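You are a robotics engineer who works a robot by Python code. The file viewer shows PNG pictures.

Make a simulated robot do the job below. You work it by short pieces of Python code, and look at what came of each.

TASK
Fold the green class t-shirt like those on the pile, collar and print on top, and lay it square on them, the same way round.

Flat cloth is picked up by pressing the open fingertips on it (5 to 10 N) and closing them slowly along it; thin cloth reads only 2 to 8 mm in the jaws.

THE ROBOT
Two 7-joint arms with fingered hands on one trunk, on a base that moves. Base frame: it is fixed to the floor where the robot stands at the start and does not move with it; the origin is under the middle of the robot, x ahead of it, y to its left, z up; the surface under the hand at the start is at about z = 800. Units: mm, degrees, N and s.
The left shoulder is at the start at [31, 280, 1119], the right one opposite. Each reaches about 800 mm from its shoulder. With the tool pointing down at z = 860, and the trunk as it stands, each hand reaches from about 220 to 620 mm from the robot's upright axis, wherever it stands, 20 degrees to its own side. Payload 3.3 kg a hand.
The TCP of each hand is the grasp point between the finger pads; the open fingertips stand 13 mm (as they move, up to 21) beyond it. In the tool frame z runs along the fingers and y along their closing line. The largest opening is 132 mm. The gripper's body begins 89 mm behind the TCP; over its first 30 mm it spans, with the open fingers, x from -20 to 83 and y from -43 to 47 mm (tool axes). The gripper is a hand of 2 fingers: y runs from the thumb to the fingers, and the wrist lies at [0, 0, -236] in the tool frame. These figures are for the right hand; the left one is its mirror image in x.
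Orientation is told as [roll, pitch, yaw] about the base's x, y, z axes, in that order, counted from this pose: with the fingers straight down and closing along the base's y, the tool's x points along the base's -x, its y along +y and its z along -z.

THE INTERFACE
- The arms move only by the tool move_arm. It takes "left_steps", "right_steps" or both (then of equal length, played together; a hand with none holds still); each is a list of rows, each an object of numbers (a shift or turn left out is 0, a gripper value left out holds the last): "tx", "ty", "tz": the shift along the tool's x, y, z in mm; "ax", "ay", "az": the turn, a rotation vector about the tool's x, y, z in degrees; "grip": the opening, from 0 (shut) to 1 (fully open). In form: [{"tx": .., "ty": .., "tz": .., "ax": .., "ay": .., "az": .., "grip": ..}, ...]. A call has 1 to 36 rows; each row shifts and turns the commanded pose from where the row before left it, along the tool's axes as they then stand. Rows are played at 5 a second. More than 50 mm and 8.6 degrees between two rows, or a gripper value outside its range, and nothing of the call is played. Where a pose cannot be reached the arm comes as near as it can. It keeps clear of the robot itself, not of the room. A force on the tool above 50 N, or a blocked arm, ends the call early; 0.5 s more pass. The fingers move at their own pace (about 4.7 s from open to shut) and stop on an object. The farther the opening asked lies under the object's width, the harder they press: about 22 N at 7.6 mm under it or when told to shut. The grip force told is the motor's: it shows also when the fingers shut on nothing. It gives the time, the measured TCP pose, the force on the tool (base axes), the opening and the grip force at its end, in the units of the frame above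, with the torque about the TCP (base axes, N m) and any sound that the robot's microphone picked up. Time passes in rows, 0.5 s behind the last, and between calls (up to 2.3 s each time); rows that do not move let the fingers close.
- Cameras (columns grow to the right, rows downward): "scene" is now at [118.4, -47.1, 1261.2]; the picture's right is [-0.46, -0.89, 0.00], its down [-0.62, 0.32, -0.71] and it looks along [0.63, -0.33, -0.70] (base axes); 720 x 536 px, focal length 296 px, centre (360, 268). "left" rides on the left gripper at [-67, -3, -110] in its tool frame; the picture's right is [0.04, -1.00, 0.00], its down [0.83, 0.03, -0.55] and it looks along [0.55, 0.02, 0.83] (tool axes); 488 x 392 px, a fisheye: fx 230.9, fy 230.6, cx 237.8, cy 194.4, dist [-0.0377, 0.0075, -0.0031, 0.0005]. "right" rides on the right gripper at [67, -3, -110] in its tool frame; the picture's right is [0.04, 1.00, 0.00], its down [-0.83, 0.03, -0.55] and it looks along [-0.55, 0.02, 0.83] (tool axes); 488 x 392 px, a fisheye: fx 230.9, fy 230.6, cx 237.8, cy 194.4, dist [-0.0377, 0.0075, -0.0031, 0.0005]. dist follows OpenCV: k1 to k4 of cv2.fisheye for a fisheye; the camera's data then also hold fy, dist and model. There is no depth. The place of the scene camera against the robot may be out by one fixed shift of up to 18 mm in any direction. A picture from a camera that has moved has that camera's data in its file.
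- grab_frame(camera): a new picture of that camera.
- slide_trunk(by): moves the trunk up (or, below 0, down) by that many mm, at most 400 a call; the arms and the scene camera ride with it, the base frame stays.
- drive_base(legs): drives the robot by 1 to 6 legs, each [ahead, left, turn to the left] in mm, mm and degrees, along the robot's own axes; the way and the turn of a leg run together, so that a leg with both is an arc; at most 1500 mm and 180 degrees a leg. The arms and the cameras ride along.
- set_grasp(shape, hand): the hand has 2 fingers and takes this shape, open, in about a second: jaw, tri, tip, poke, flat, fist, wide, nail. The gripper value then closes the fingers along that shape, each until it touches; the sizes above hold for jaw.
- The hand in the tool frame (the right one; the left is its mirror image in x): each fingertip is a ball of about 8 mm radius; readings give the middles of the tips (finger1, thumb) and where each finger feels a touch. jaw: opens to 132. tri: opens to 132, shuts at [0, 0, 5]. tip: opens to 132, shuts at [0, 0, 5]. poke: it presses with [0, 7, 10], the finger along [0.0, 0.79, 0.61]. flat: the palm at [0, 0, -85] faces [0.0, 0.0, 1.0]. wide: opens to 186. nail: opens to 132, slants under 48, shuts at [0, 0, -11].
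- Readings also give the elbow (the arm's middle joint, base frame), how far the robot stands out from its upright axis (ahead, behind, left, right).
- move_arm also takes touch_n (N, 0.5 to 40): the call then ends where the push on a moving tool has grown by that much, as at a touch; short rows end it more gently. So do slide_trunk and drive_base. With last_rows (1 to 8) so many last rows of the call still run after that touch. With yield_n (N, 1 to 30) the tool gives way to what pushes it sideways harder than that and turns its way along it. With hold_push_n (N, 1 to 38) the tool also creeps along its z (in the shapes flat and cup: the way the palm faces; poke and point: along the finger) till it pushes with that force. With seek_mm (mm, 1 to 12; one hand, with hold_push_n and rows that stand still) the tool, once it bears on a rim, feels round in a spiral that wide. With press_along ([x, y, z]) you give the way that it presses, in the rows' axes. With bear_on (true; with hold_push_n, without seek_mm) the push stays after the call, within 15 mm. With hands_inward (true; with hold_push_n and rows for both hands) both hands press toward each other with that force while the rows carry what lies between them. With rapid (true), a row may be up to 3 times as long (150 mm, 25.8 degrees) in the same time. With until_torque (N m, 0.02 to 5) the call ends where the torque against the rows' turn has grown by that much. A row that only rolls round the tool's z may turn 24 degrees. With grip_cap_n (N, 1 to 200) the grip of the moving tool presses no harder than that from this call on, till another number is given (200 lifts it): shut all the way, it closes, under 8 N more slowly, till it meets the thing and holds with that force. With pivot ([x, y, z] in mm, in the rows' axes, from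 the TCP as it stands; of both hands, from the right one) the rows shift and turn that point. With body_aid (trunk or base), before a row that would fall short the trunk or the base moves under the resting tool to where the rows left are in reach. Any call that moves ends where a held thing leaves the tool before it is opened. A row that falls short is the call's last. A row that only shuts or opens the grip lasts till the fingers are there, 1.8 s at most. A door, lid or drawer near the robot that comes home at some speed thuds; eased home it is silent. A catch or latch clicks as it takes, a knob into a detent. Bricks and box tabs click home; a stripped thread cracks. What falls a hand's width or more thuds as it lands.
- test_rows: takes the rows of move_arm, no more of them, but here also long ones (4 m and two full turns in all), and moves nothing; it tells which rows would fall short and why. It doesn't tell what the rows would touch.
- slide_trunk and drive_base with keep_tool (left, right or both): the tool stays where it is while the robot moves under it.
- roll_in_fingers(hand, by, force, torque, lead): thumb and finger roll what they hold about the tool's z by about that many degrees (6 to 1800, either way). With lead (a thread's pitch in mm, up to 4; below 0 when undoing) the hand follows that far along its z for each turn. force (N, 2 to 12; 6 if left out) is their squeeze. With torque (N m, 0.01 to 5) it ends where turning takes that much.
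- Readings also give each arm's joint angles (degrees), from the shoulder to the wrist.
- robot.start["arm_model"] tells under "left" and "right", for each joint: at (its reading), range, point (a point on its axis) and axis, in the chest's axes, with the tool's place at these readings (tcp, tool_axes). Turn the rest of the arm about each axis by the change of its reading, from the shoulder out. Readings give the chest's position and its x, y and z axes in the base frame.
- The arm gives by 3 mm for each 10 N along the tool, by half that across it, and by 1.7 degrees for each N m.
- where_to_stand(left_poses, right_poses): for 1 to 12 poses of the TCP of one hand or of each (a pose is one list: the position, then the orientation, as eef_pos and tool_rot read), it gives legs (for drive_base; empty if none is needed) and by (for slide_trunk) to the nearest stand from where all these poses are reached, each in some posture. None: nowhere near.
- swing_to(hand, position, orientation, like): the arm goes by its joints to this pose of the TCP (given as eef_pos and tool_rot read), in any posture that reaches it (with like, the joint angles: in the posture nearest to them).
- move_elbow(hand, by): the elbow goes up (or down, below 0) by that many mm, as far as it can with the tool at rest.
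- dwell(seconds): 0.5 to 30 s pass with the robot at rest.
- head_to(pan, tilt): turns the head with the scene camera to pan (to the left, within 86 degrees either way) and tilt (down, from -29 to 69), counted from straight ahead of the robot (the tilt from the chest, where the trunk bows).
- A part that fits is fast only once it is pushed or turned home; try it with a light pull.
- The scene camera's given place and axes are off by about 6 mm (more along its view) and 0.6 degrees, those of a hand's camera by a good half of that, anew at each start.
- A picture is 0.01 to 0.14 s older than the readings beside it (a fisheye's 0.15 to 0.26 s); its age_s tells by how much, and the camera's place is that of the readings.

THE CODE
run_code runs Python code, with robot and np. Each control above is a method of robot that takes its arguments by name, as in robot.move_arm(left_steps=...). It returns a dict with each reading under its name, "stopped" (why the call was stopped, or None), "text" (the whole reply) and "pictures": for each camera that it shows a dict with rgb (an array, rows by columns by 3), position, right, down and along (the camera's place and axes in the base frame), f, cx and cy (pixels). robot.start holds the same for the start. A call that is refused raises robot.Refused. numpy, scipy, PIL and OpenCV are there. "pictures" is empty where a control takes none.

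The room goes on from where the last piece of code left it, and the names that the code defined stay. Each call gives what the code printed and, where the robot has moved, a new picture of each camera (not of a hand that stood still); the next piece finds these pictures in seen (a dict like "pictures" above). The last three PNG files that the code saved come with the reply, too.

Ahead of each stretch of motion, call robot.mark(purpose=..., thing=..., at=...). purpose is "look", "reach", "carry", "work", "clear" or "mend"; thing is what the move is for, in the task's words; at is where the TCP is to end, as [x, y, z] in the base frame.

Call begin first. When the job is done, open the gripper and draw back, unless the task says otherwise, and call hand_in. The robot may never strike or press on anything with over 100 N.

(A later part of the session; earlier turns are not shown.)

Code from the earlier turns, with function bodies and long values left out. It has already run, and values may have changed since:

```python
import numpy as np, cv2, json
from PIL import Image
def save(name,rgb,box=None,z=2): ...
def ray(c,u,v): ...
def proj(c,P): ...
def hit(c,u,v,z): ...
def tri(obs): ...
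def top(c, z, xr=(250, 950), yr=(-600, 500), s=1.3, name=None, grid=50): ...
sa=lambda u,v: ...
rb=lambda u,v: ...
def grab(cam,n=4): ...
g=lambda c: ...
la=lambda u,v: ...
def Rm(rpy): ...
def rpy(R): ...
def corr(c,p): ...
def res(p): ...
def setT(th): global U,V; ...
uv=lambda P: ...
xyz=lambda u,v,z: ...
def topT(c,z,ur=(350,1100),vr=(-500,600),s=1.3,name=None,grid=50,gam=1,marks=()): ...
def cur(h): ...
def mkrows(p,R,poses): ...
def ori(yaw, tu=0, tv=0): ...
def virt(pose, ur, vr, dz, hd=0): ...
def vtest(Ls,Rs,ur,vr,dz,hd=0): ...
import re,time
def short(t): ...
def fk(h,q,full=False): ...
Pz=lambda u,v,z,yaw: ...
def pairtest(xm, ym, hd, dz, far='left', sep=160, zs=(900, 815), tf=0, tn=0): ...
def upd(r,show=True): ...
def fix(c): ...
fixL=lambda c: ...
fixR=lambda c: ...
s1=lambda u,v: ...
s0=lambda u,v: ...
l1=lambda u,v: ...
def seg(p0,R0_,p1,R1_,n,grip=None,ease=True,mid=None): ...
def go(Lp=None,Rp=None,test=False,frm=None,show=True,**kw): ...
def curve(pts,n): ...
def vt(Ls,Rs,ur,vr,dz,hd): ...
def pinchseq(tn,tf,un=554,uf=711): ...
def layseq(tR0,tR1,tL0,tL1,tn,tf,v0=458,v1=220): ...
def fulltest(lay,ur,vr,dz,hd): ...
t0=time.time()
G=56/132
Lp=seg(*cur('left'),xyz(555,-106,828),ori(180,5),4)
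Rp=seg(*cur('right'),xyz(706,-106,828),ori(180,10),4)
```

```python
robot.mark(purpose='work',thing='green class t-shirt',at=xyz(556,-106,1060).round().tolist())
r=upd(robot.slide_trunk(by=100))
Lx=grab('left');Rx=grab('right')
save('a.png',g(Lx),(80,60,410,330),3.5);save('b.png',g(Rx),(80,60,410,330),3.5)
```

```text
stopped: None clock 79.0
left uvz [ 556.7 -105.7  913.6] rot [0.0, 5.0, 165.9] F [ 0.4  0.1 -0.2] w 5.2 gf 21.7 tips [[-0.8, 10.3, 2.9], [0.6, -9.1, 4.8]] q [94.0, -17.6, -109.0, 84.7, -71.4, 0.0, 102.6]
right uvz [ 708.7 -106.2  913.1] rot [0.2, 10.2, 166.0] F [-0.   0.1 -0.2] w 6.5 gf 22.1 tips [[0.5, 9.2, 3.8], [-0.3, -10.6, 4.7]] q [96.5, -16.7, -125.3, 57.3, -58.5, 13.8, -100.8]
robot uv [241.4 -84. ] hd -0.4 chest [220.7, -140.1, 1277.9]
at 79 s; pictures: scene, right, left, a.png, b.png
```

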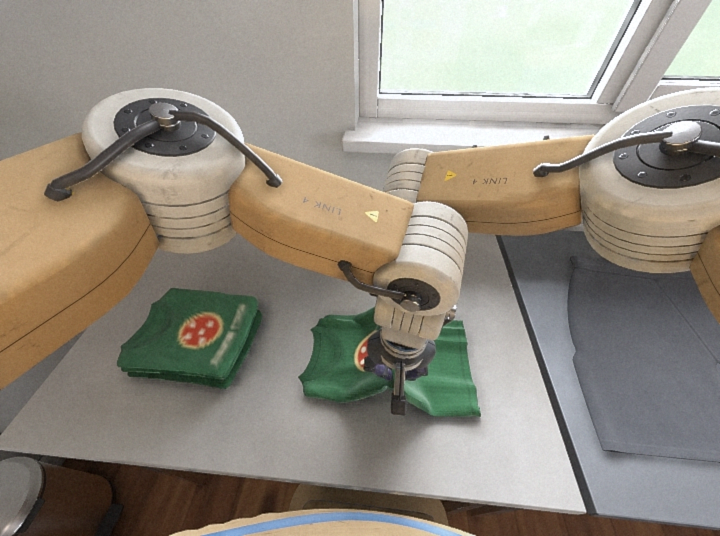

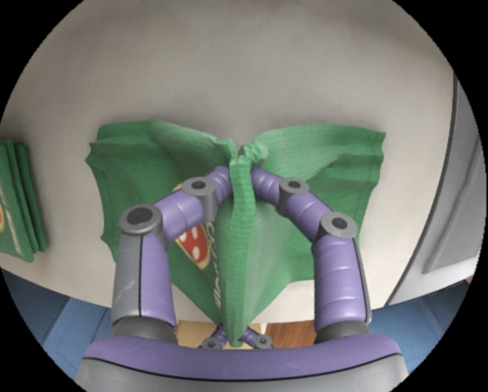

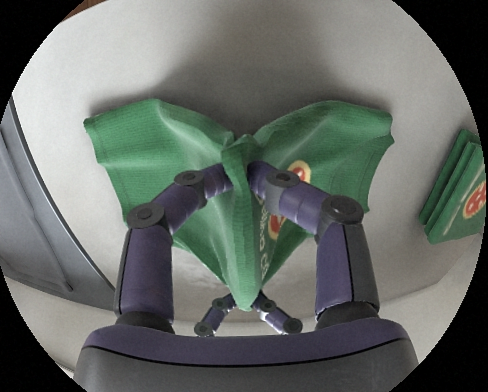

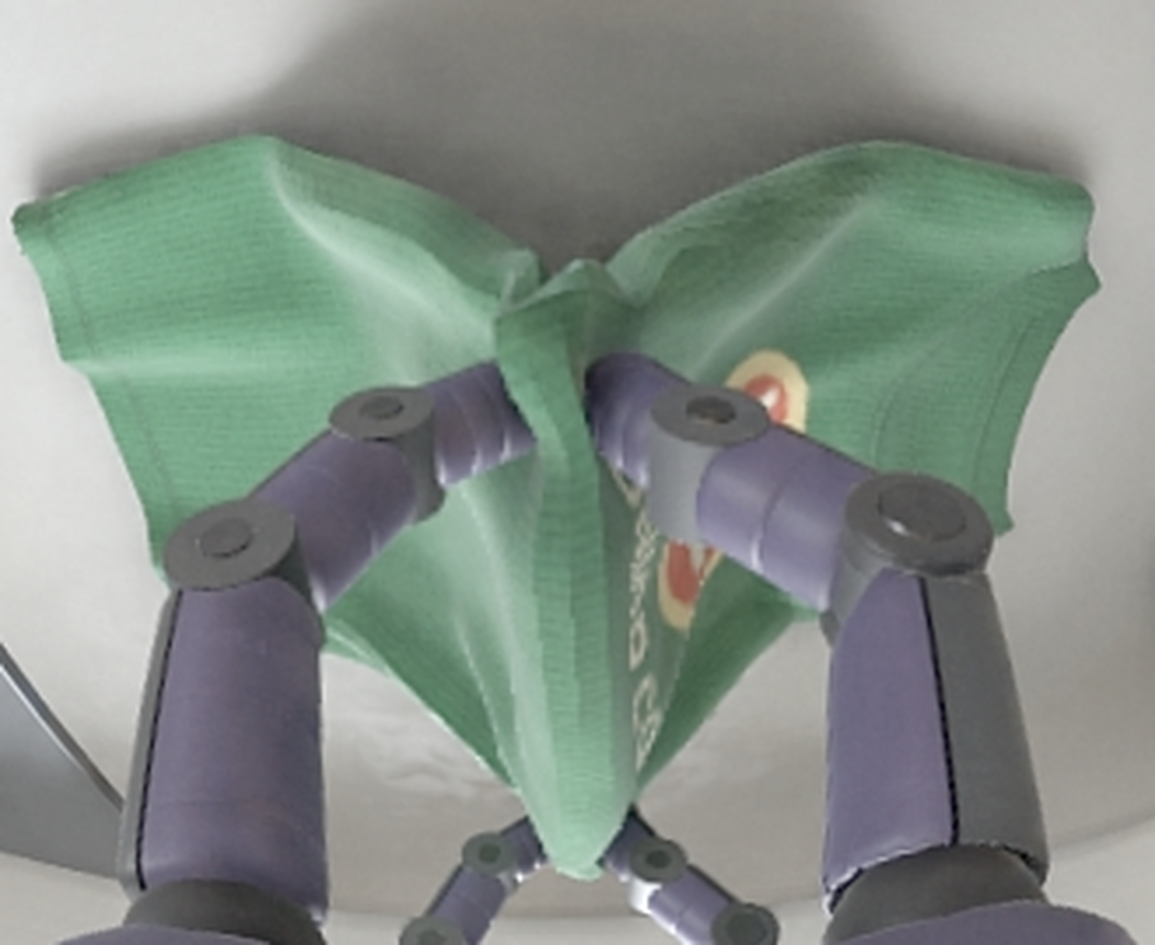

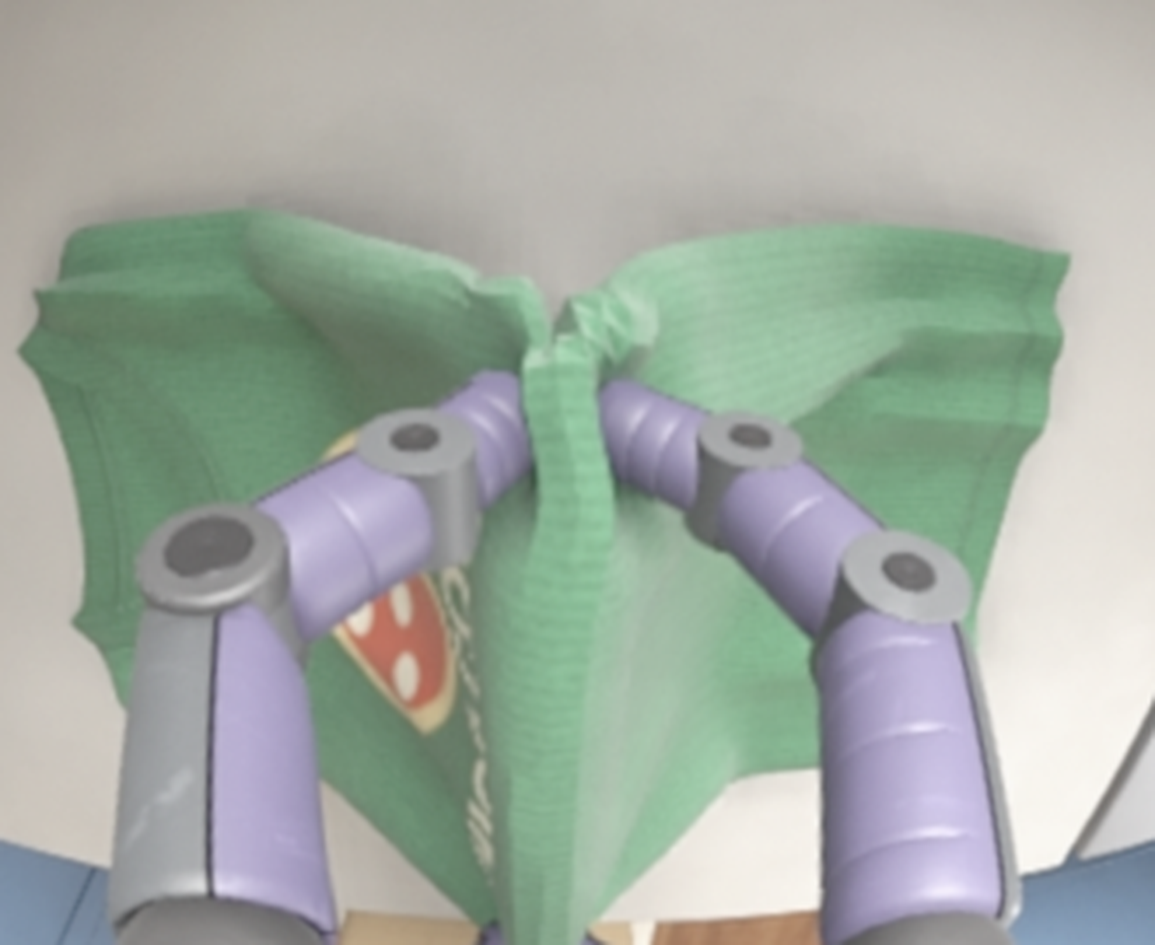

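```python
Lp=seg(*cur('left'),xyz(556,-100,1075),ori(180,5),13,mid=xyz(556,-106,1000));Rp=seg(*cur('right'),xyz(710,-100,1075),ori(180,10,5),13,mid=xyz(709,-106,1000))
if 'every row' in go(Lp,Rp,test=True):
    r=go(Lp,Rp)
    Lx=grab('left');Rx=grab('right');Sx=grab('scene')
    save('a.png',g(Lx),(120,60,370,330),4);save('b.png',g(Rx),(120,60,370,330),4);save('c.png',g(Sx),(280,200,540,460),4)
```

```text
every row is in reach
stopped: None clock 82.0
left uvz [ 555.5 -100.3 1075.2] rot [0.0, 5.0, 165.9] F [ 0.2 -0.1 -0.6] w 5.2 gf 22.5 tips [[-0.8, 10.3, 2.9], [0.6, -9.1, 4.8]] q [124.1, -13.3, -102.6, 94.1, -68.3, 26.1, 109.5]
right uvz [ 710.1 -100.1 1075.7] rot [-4.9, 9.8, 165.6] F [-0.2 -0.  -0.4] w 6.5 gf 22.6 tips [[0.5, 9.2, 3.8], [-0.3, -10.6, 4.7]] q [114.8, -9.5, -110.2, 63.7, -70.7, 23.8, -104.3]
robot uv [241.4 -84. ] hd -0.4 chest [220.3, -140.0, 1278.0]
  > left joints allow a turn about the tool's z of: [0.0, -60.0]
  > right joints allow a turn about the tool's z of: [280.0, -80.0]
at 83 s; pictures: scene, right, left, a.png, b.png, c.png
```

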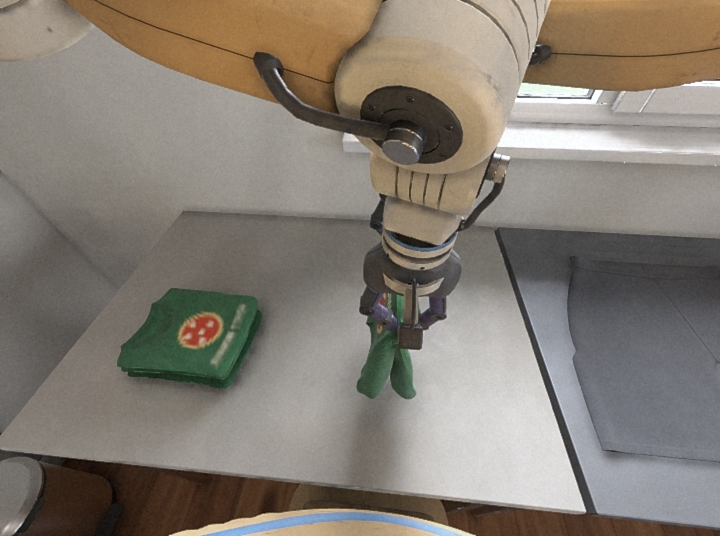

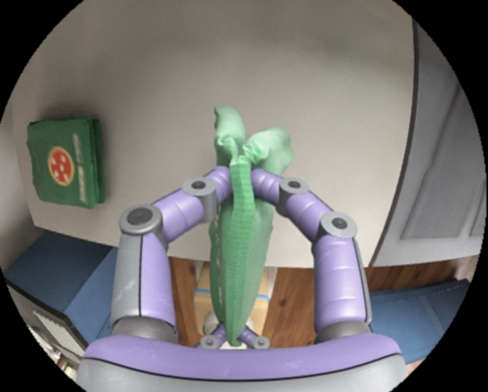

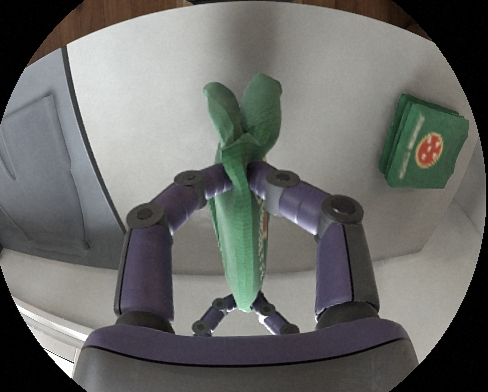

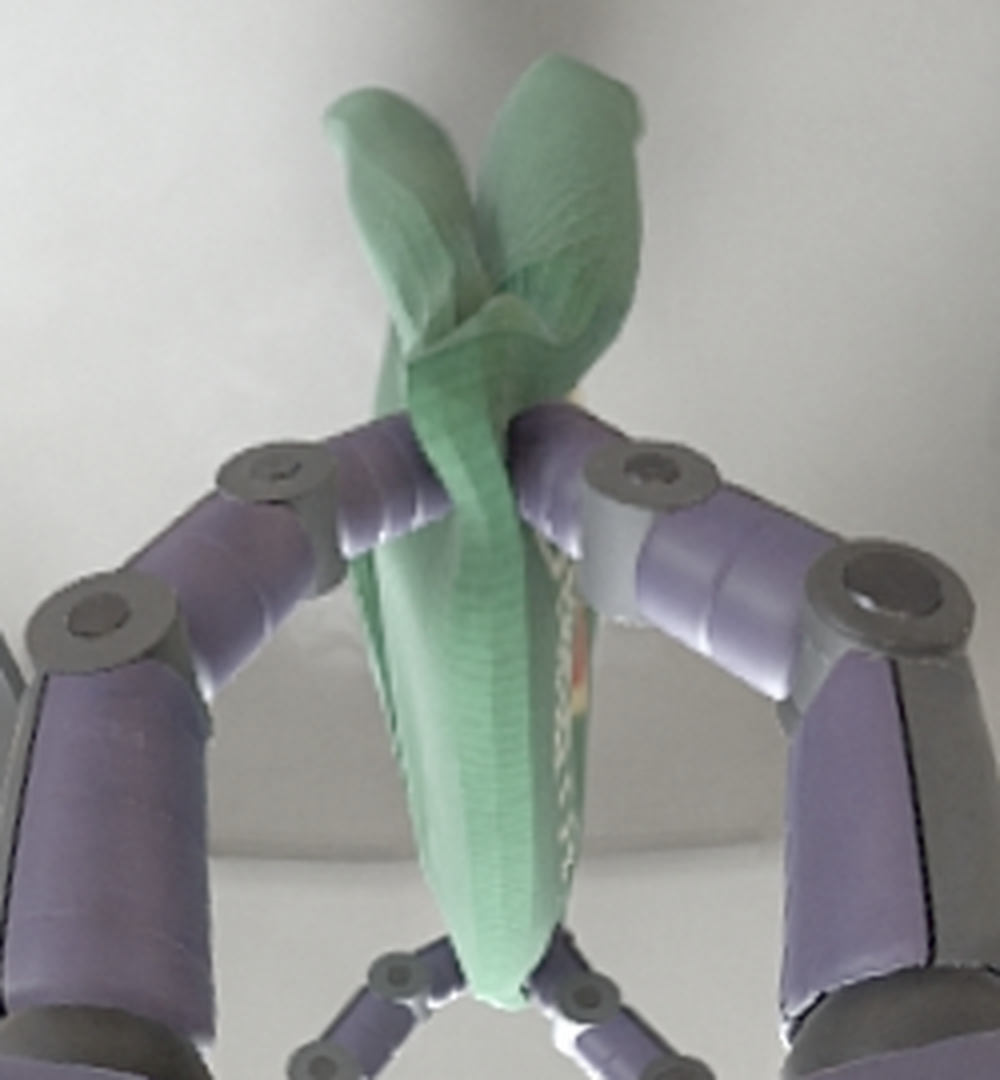

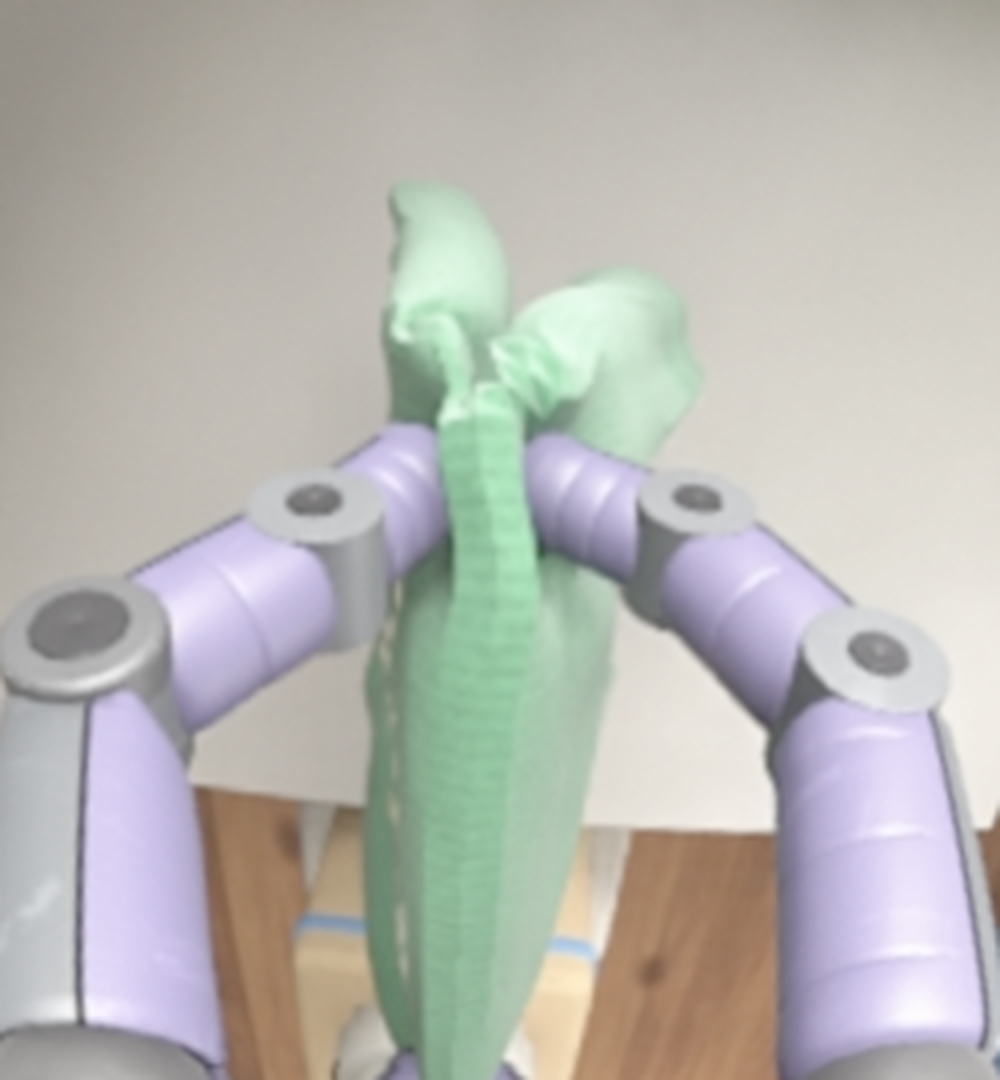

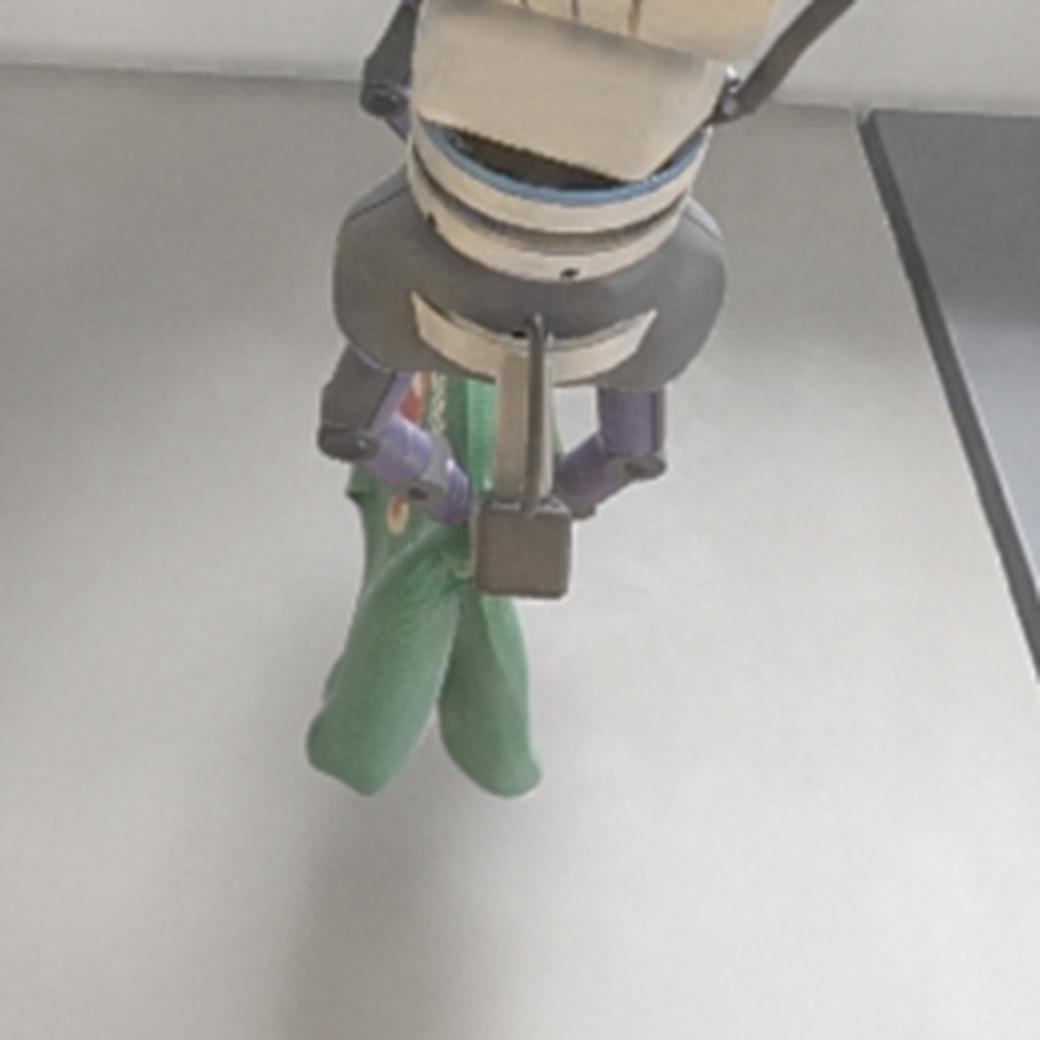

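```python
def laypath(v0,tR0,tL0,tR1=25,tL1=3,tn=5,tf=12):
    # columns: v, z, tL, tR
    W=np.array([(v0,1100,tL0,tR0),(v0-2,1075,tL0,tR0),(v0-18,1048,tL0-3,tR0-3),(425,1022,tL0-14,tR0-14),(365,975,.5*tL0+.5*tL1-3,.5*tR0+.5*tR1-2),(305,925,.2*tL0+.8*tL1,.25*tR0+.75*tR1),(258,892,.05*tL0+.95*tL1,.1*tR0+.9*tR1),(222,878,tL1,tR1)])
    return W
def layposes(W,tn=5,tf=12):
    Ls=[];Rs=[]
    for v,z,tL,tR in W:
        uc=645.5+(v-222)*0.018
        Ls.append((xyz(uc-77,v+2,z),ori(180,tn,tL),None));Rs.append((xyz(uc+77,v-2,z),ori(180,tf,tR),None))
    return Ls,Rs
def laytest(W,ur,vr,hd,tn=5,tf=12):
    Ls,Rs=layposes(W,tn,tf)
    return short(robot.test_rows(left_steps=mkrows(*cur('left'),[virt(p,ur,vr,0,hd) for p in Ls]),right_steps=mkrows(*cur('right'),[virt(p,ur,vr,0,hd) for p in Rs]))['text'])
t0=time.time()
for a,b in[((485,62,50),(262,135,12)),((485,68,50),(262,135,12)),((485,62,50),(262,100,22)),((485,62,50),(262,112,20)),((485,60,50),(262,80,28))]:
    print(a,b,laytest(laypath(*a),*b),round(time.time()-t0))
```

```text
(485, 62, 50) (262, 135, 12) left hand would fall short: row 1, 2, 3 (row 1: the arm would meet the robot's body; short by 39.0 mm and 7.0 degrees 14
(485, 68, 50) (262, 135, 12) left hand would fall short: row 1, 2, 3 (row 1: the arm would meet the robot's body; short by 39.0 mm and 7.0 degrees 15
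(485, 62, 50) (262, 100, 22) left hand would fall short: row 1, 2, 3, 4 (row 1: the arm would meet the robot's body; short by 198.0 mm and 38.0 degrees 15
(485, 62, 50) (262, 112, 20) left hand would fall short: row 1, 2, 3, 4 (row 1: the arm would meet the robot's body; short by 191.0 mm and 36.0 degrees 16
(485, 60, 50) (262, 80, 28) left hand would fall short: row 1, 2, 3, 4, 8 (row 1: the arm would meet the robot's body; short by 221.0 mm and 45.0 degrees 17
at 83 s; pictures: scene
```

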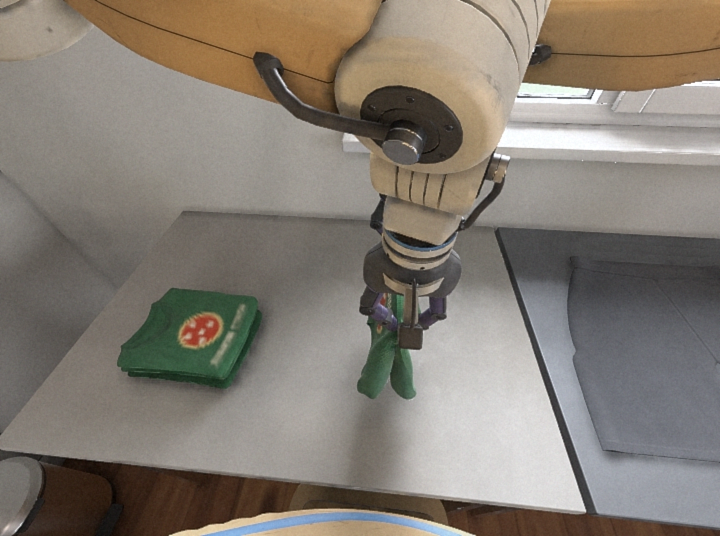

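```python
def laypath(v0,tR0,tL0,tR1=25,tL1=3):
    return np.array([(v0,1100,tL0,tR0),(v0-2,1075,tL0,tR0),(v0-18,1048,tL0,tR0-3),(425,1022,tL0-3,tR0-14),(365,975,.7*tL0+.3*tL1,.5*tR0+.5*tR1-2),(305,925,.45*tL0+.55*tL1,.25*tR0+.75*tR1),(258,892,.2*tL0+.8*tL1,.1*tR0+.9*tR1),(222,878,tL1,tR1)])
t0=time.time()
for a,b in[((485,62,32),(262,135,12)),((485,58,32),(262,135,12)),((485,62,32),(262,125,12)),((485,62,32),(262,145,12)),((485,65,32),(255,185,0))]:
    print(a,b,laytest(laypath(*a),*b),round(time.time()-t0))
```

```text
(485, 62, 32) (262, 135, 12) every row is in reach 0
(485, 58, 32) (262, 135, 12) right hand would fall short: row 1, 2, 3 (row 1: the arm would meet the robot's body; short by 17.0 mm and 3.0 degrees 2
(485, 62, 32) (262, 125, 12) right hand would fall short: row 1, 2, 3 (row 1: the arm would meet the robot's body; short by 16.0 mm and 3.0 degrees 2
(485, 62, 32) (262, 145, 12) every row is in reach 3
(485, 65, 32) (255, 185, 0) right hand would fall short: row 1, 2, 3, 4 (row 1: the arm would meet the robot's body; short by 45.0 mm and 9.0 degrees 3
at 83 s; pictures: scene
```

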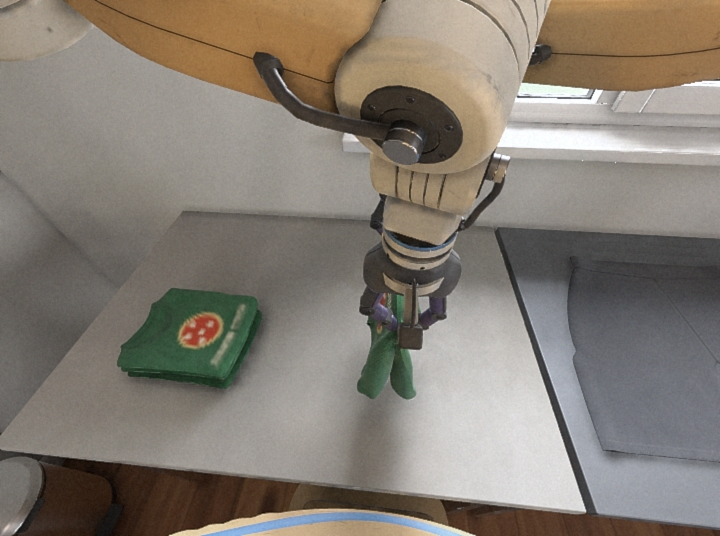

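```python
W=laypath(485,62,32);Ls,Rs=layposes(W)
tl=virt(Ls[0],262,142,0,12);tr=virt(Rs[0],262,142,0,12)
print(uv(tl[0]),uv(tr[0]))
def swing(h,t,n=15):
    p,R=cur(h);ps=seg(p,R,t[0],t[1],n)
    return [(np.array([q[0],q[1],p[2]+(t[0][2]+3-p[2])*min(1,(i+1)/7)]),Q,None) for i,(q,Q,_) in enumerate(ps)]
Lp=swing('left',tl);Rp=swing('right',tr)
if 'every row' in go(Lp,Rp,test=True):
    robot.mark(purpose='carry',thing='green class t-shirt',at=Ls[0][0].round().tolist())
    r=go(Lp,Rp)
    if r['stopped'] is None:
        r=upd(robot.drive_base(legs=[[42,223,12.4]]))
```

```text
[ 619.44843679  186.12172257 1100.        ] [ 768.99702635  149.14579308 1100.        ]
every row is in reach
stopped: None clock 87.5
left uvz [ 618.9  187.  1101.9] rot [-31.9, 4.6, 152.4] F [-0.1 -0.3 -0.9] w 4.7 gf 22.1 tips [[0.0, 8.7, 3.6], [-0.5, -9.8, 3.2]] q [138.0, 1.6, -131.2, 115.7, -72.0, 23.2, 81.9]
right uvz [ 767.8  149.7 1103.8] rot [-63.0, 9.7, 147.9] F [ 0.  -0.1 -0.5] w 6.8 gf 22.5 tips [[0.1, 7.8, 3.0], [-0.3, -10.6, 4.7]] q [87.5, -13.9, -95.3, 49.4, -21.0, 3.5, -101.9]
robot uv [241.4 -84. ] hd -0.4 chest [220.9, -138.8, 1278.2]
  > left joints allow a turn about the tool's z of: [250.0, -90.0]
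  > right joints allow a turn about the tool's z of: [80.0, -70.0]
stopped: None clock 89.7
left uvz [ 564.7  487.6 1101.4] rot [-31.8, 4.6, 165.5] F [ 0.1 -0.1 -1. ] w 4.7 gf 21.7 tips [[0.0, 8.7, 3.6], [-0.5, -9.8, 3.2]] q [138.0, 1.7, -131.2, 115.8, -72.0, 23.2, 82.0]
right uvz [ 718.3  485.4 1103.5] rot [-63.0, 9.6, 161.0] F [ 0.2 -0.1 -0.4] w 6.8 gf 21.5 tips [[0.1, 7.8, 3.0], [-0.3, -10.6, 4.7]] q [87.5, -14.0, -95.3, 49.3, -21.1, 3.6, -101.9]
robot uv [255.1 138.6] hd 13.1 chest [291.0, 74.4, 1278.2]
at 90 s; pictures: scene, right, left
```

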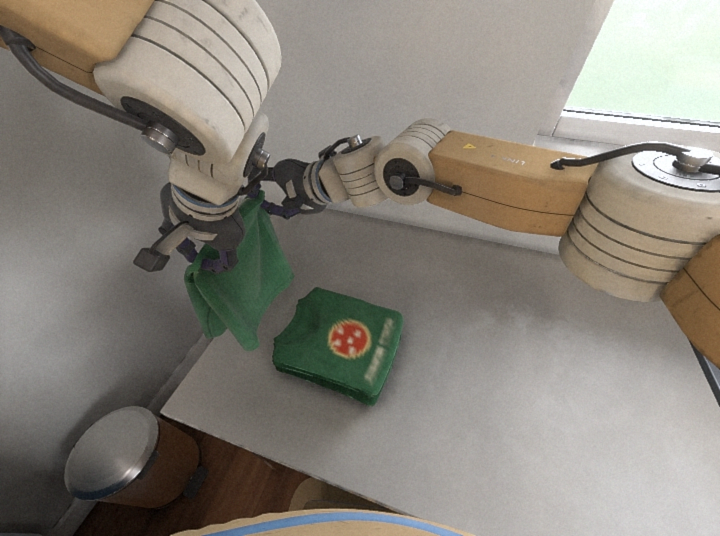

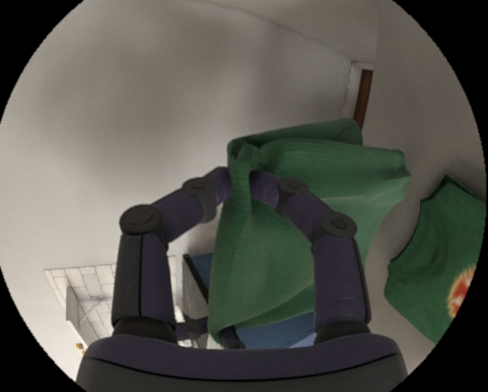

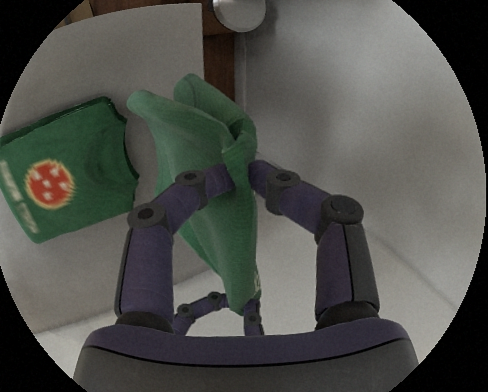

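```python
Lx=grab('left');Rx=grab('right');Sx=grab('scene')
Sf=fix(Sx);Lf=fixL(Lx);Rf=fixR(Rx)
topT(Sf,852,(500,800),(150,600),2.6,name='a.png',gam=.7,grid=25)
topT(Lf,852,(500,800),(150,600),2.6,name='b.png',gam=.7,grid=25)
im=Image.new('RGB',(1560,900))
def crop(c,box,z): 
    i=Image.fromarray(g(c)).crop(box);return i.resize((int(i.width*z),int(i.height*z)),Image.LANCZOS)
im.paste(crop(Sx,(170,185,310,360),4),(0,0));im.paste(crop(Lx,(115,60,275,320),3),(560,0));im.paste(crop(Rx,(290,100,430,330),3.7),(1040,0));im.save('c.png')
```

```text
at 92 s; pictures: a.png, b.png, c.png
```

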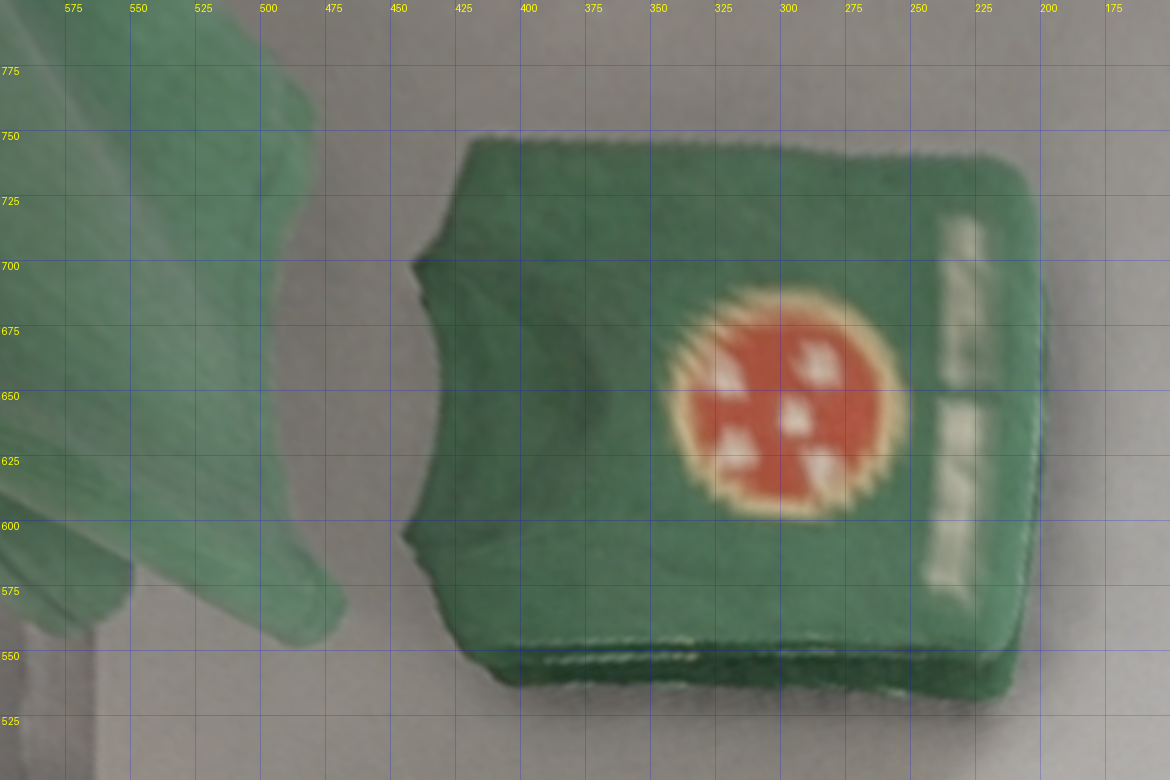

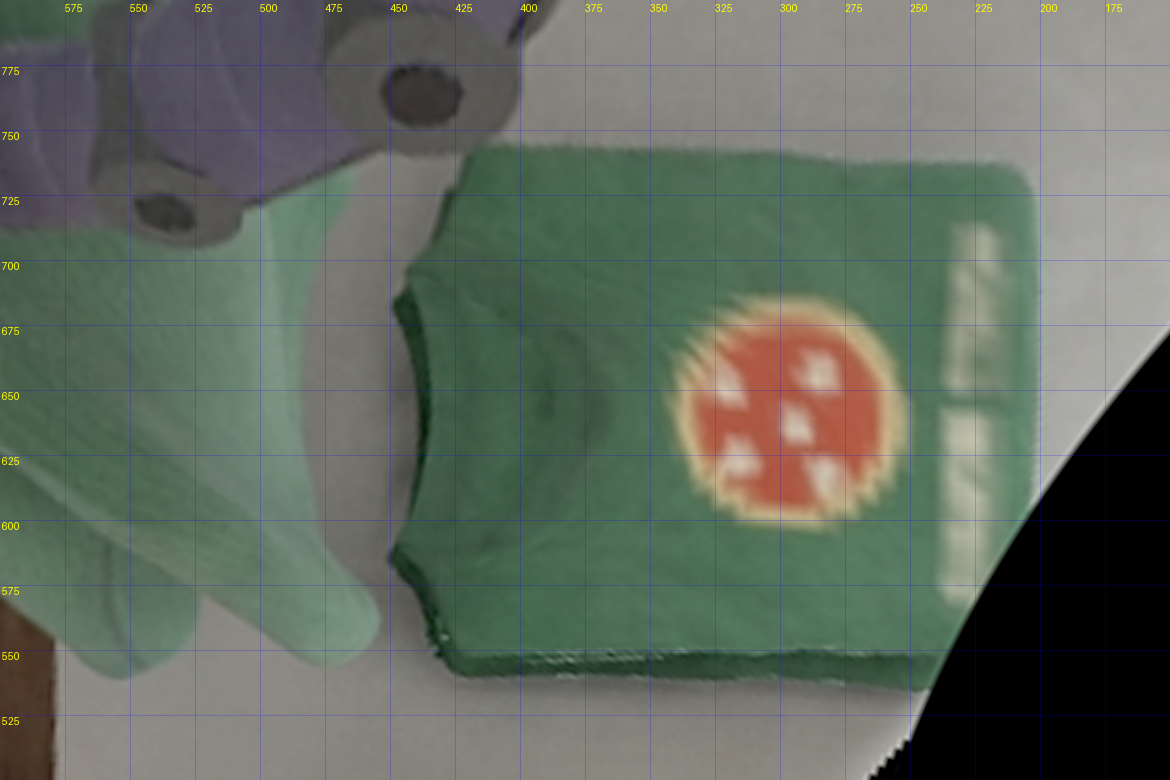

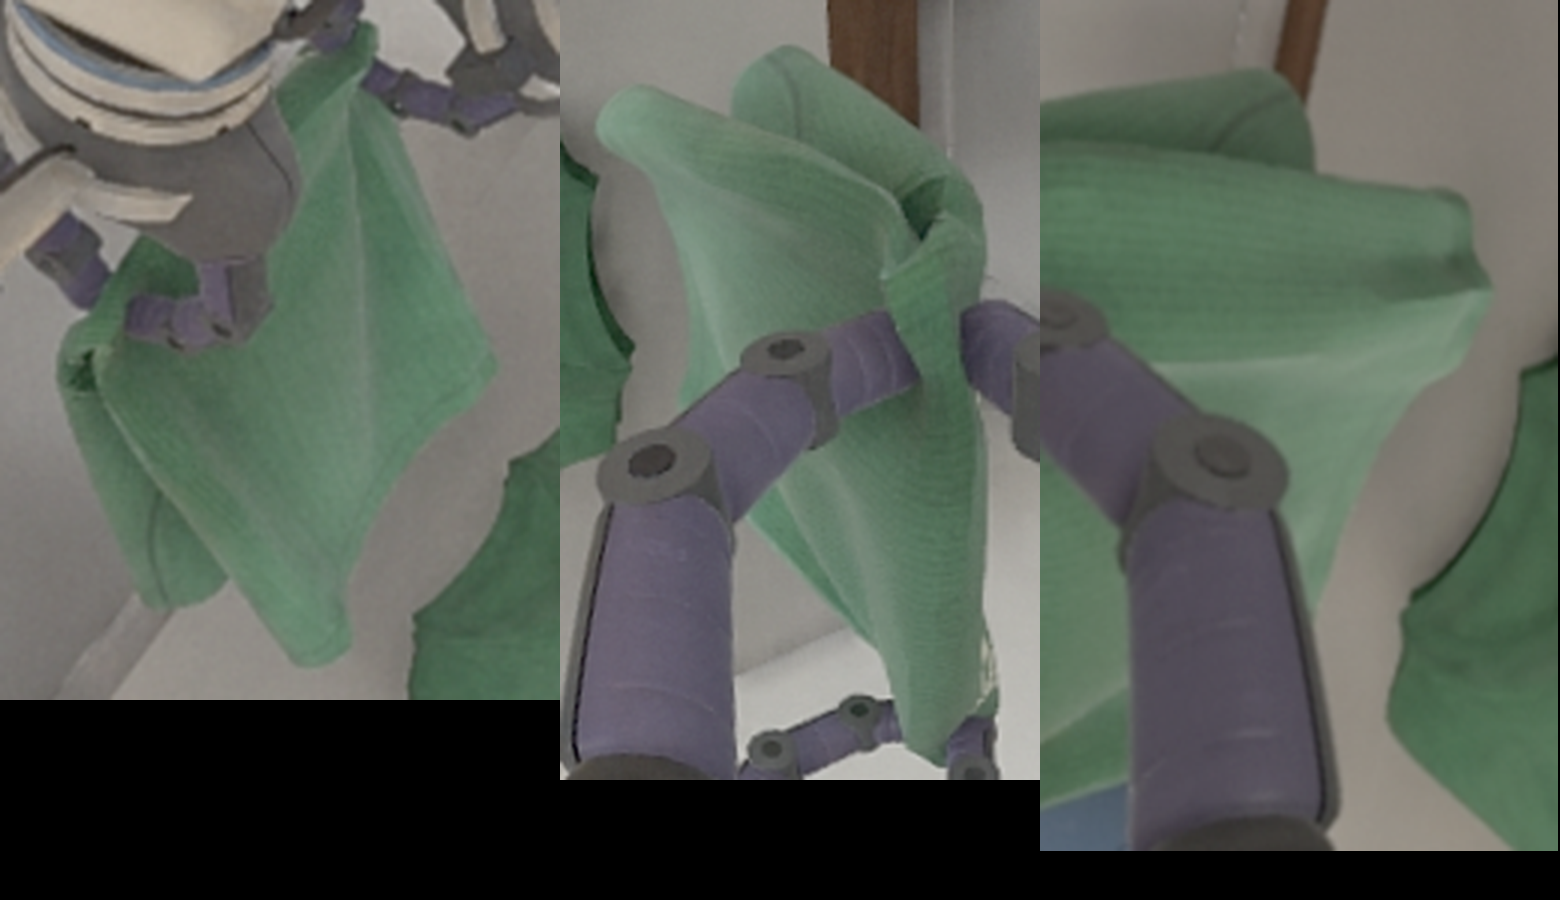

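```python
WL=np.array([(486,1102,32,63),(485,1078,32,63),(476,1059,32,60),(445,1051,31,52),(410,1042,29,45),(362,1015,25,38),(318,975,19,33),(277,925,12,28),(248,895,7,26),(228,880,3,25)],float)
def dense(W,n):
    C=curve([(0,v,z,a,b) for v,z,a,b in W],n);return C[:,1:]
Ls,Rs=layposes(WL[1:]);print(go(Ls,Rs,test=True))
Ls,Rs=layposes(dense(WL[:6],15))
# blend out the base's landing offset
for ps,h in((Ls,'left'),(Rs,'right')):
    p0=layposes(WL[:1])[0 if h=='left' else 1][0][0];d=cur(h)[0]-p0
    for i in range(4): ps[i]=(ps[i][0]+d*(1-(i+1)/4),ps[i][1],None)
if 'every row' in go(Ls,Rs,test=True):
    robot.mark(purpose='carry',thing='green class t-shirt',at=xyz(569,228,880).round().tolist())
    r=go(Ls,Rs)
    Lx=grab('left');Rx=grab('right');Sx=grab('scene')
    save('a.png',g(Sx),(200,220,430,420),5);save('b.png',g(Lx),(60,40,330,320),3.5);save('c.png',g(Rx),(200,80,488,350),3.5)
```

```text
every row is in reach
every row is in reach
every row is in reach
stopped: None clock 96.3
left uvz [ 570.9  363.4 1015.7] rot [-25.0, 4.8, 165.0] F [-0.  -0.3 -0.8] w 4.7 gf 21.9 tips [[0.0, 8.7, 3.6], [-0.5, -9.8, 3.2]] q [123.7, -13.2, -124.8, 105.3, -68.7, 20.3, 94.9]
right uvz [ 725.3  358.6 1015.5] rot [-38.4, 11.0, 162.4] F [ 0.1 -0.1 -0.2] w 6.5 gf 22.3 tips [[-0.2, 8.0, 4.4], [-0.7, -9.9, 4.2]] q [92.3, -3.3, -100.6, 67.4, -41.8, -2.8, -95.4]
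robot uv [255.1 138.2] hd 13.0 chest [290.8, 71.9, 1279.0]
  > left joints allow a turn about the tool's z of: [0.0, -80.0]
  > right joints allow a turn about the tool's z of: [250.0, -110.0]
at 97 s; pictures: scene, right, left, a.png, b.png, c.png
```

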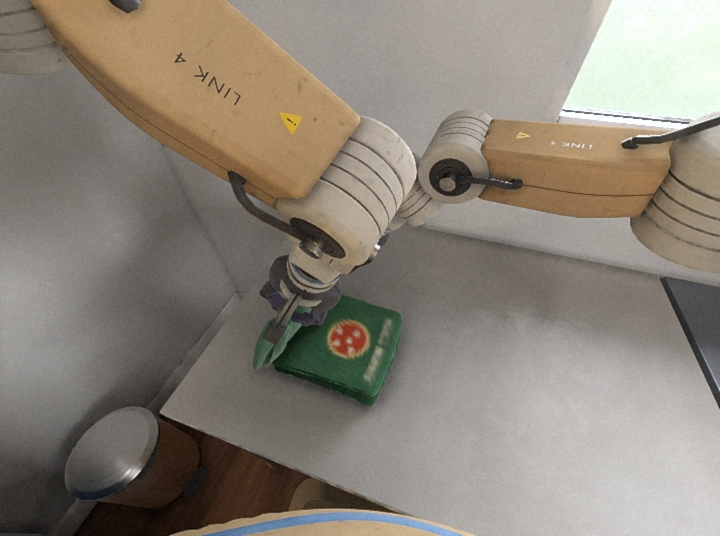

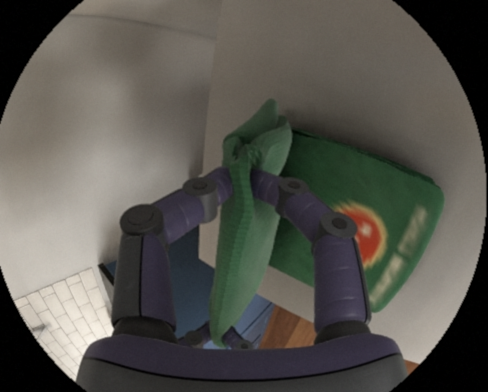

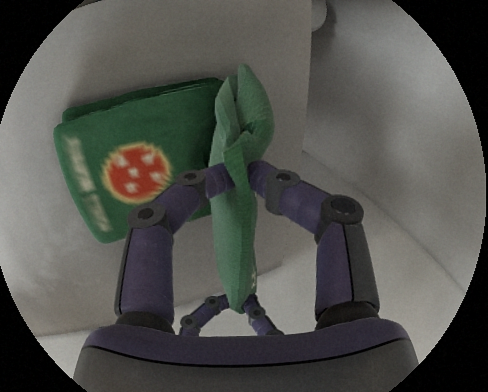

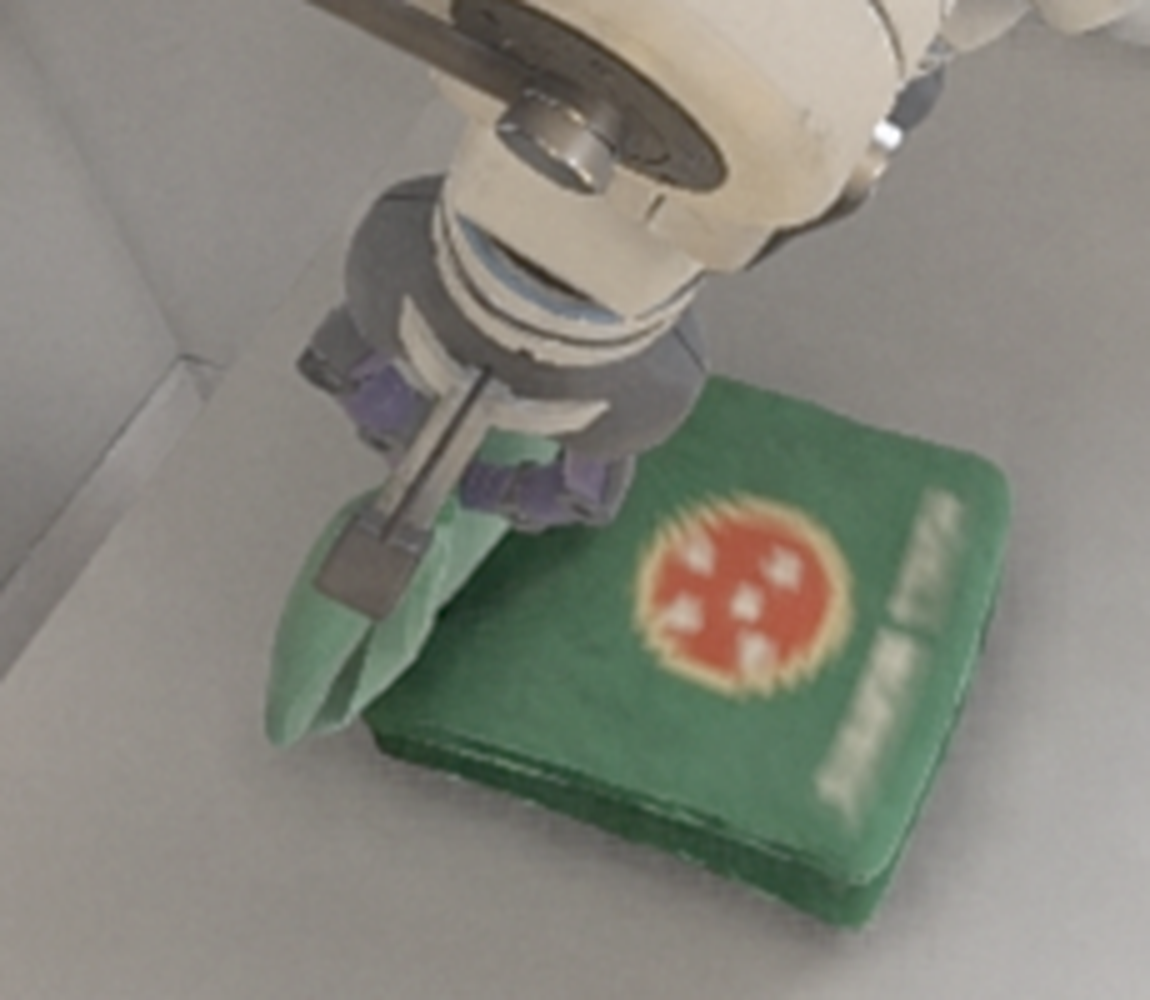

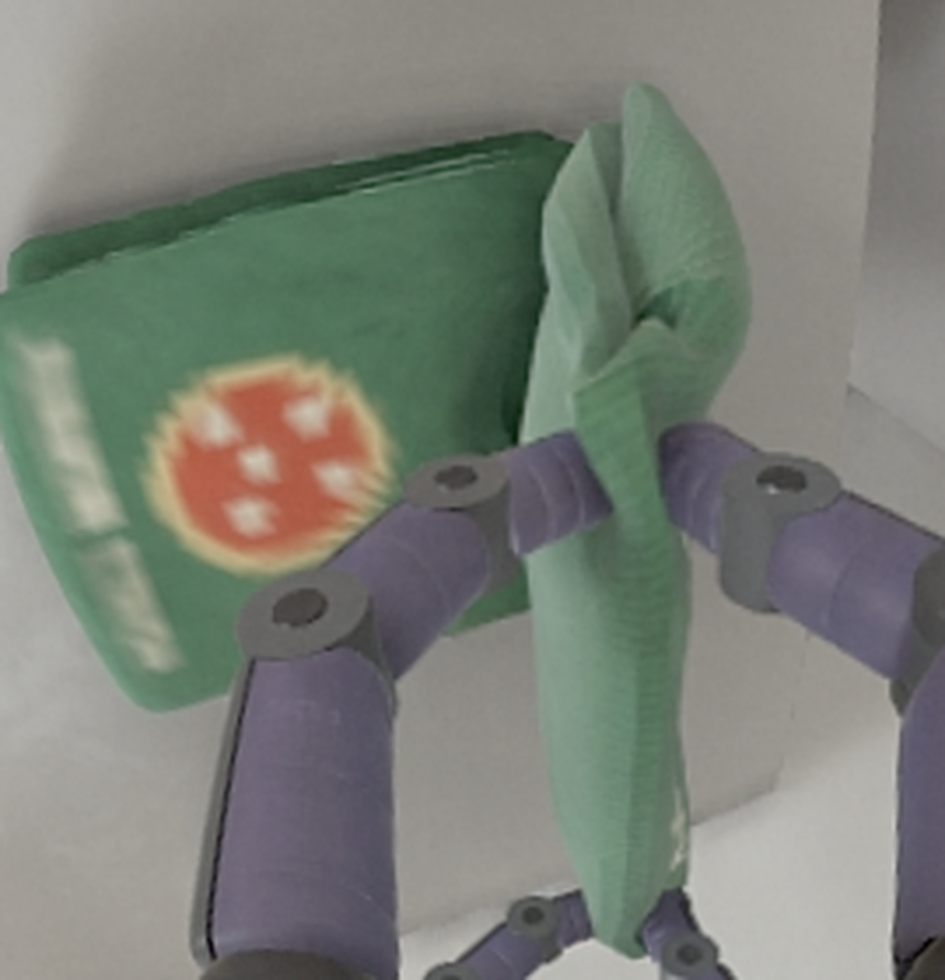

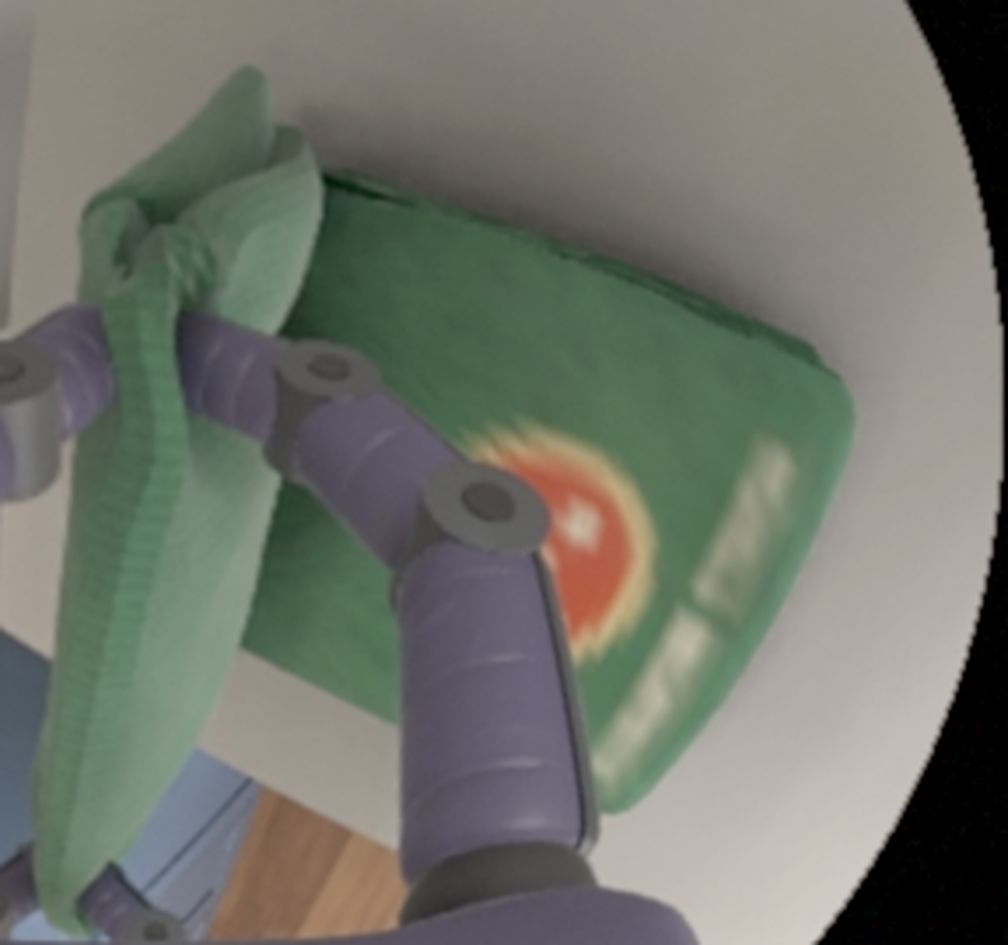

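```python
W2=np.array([(361,1015,25,38),(318,975,19,33),(277,925,12,28),(250,896,7,26),(232,882,4,25)],float)
Ls,Rs=layposes(dense(W2,15))
if 'every row' in go(Ls,Rs,test=True):
    r=go(Ls,Rs)
    Lx=grab('left');Rx=grab('right');Sx=grab('scene')
    save('a.png',g(Sx),(230,250,460,430),5)
    topT(fixL(Lx),870,(500,800),(150,500),3,name='b.png',gam=.6,grid=25);topT(fixR(Rx),870,(500,800),(150,500),3,name='c.png',gam=.6,grid=25)
```

```text
every row is in reach
stopped: None clock 103.2
left uvz [568.5 235.4 882.9] rot [-4.4, 5.3, 165.9] F [-0.   2.6  6.8] w 4.3 gf 22.3 tips [[0.0, 10.0, 4.9], [0.1, -7.7, 4.6]] q [95.5, -14.8, -119.5, 90.2, -63.9, -0.7, 92.1]
right uvz [722.3 230.6 882.5] rot [-25.8, 11.6, 163.2] F [0.4 1.6 2.3] w 6.1 gf 21.9 tips [[-0.4, 9.1, 4.1], [-0.7, -9.9, 4.2]] q [83.5, 8.7, -110.6, 79.2, -40.5, -11.8, -99.3]
robot uv [255.2 138.4] hd 13.0 chest [290.3, 71.5, 1278.1]
  > left joints allow a turn about the tool's z of: [30.0, -90.0]
  > right joints allow a turn about the tool's z of: [340.0, -100.0]
at 103 s; pictures: scene, right, left, a.png, b.png, c.png
```

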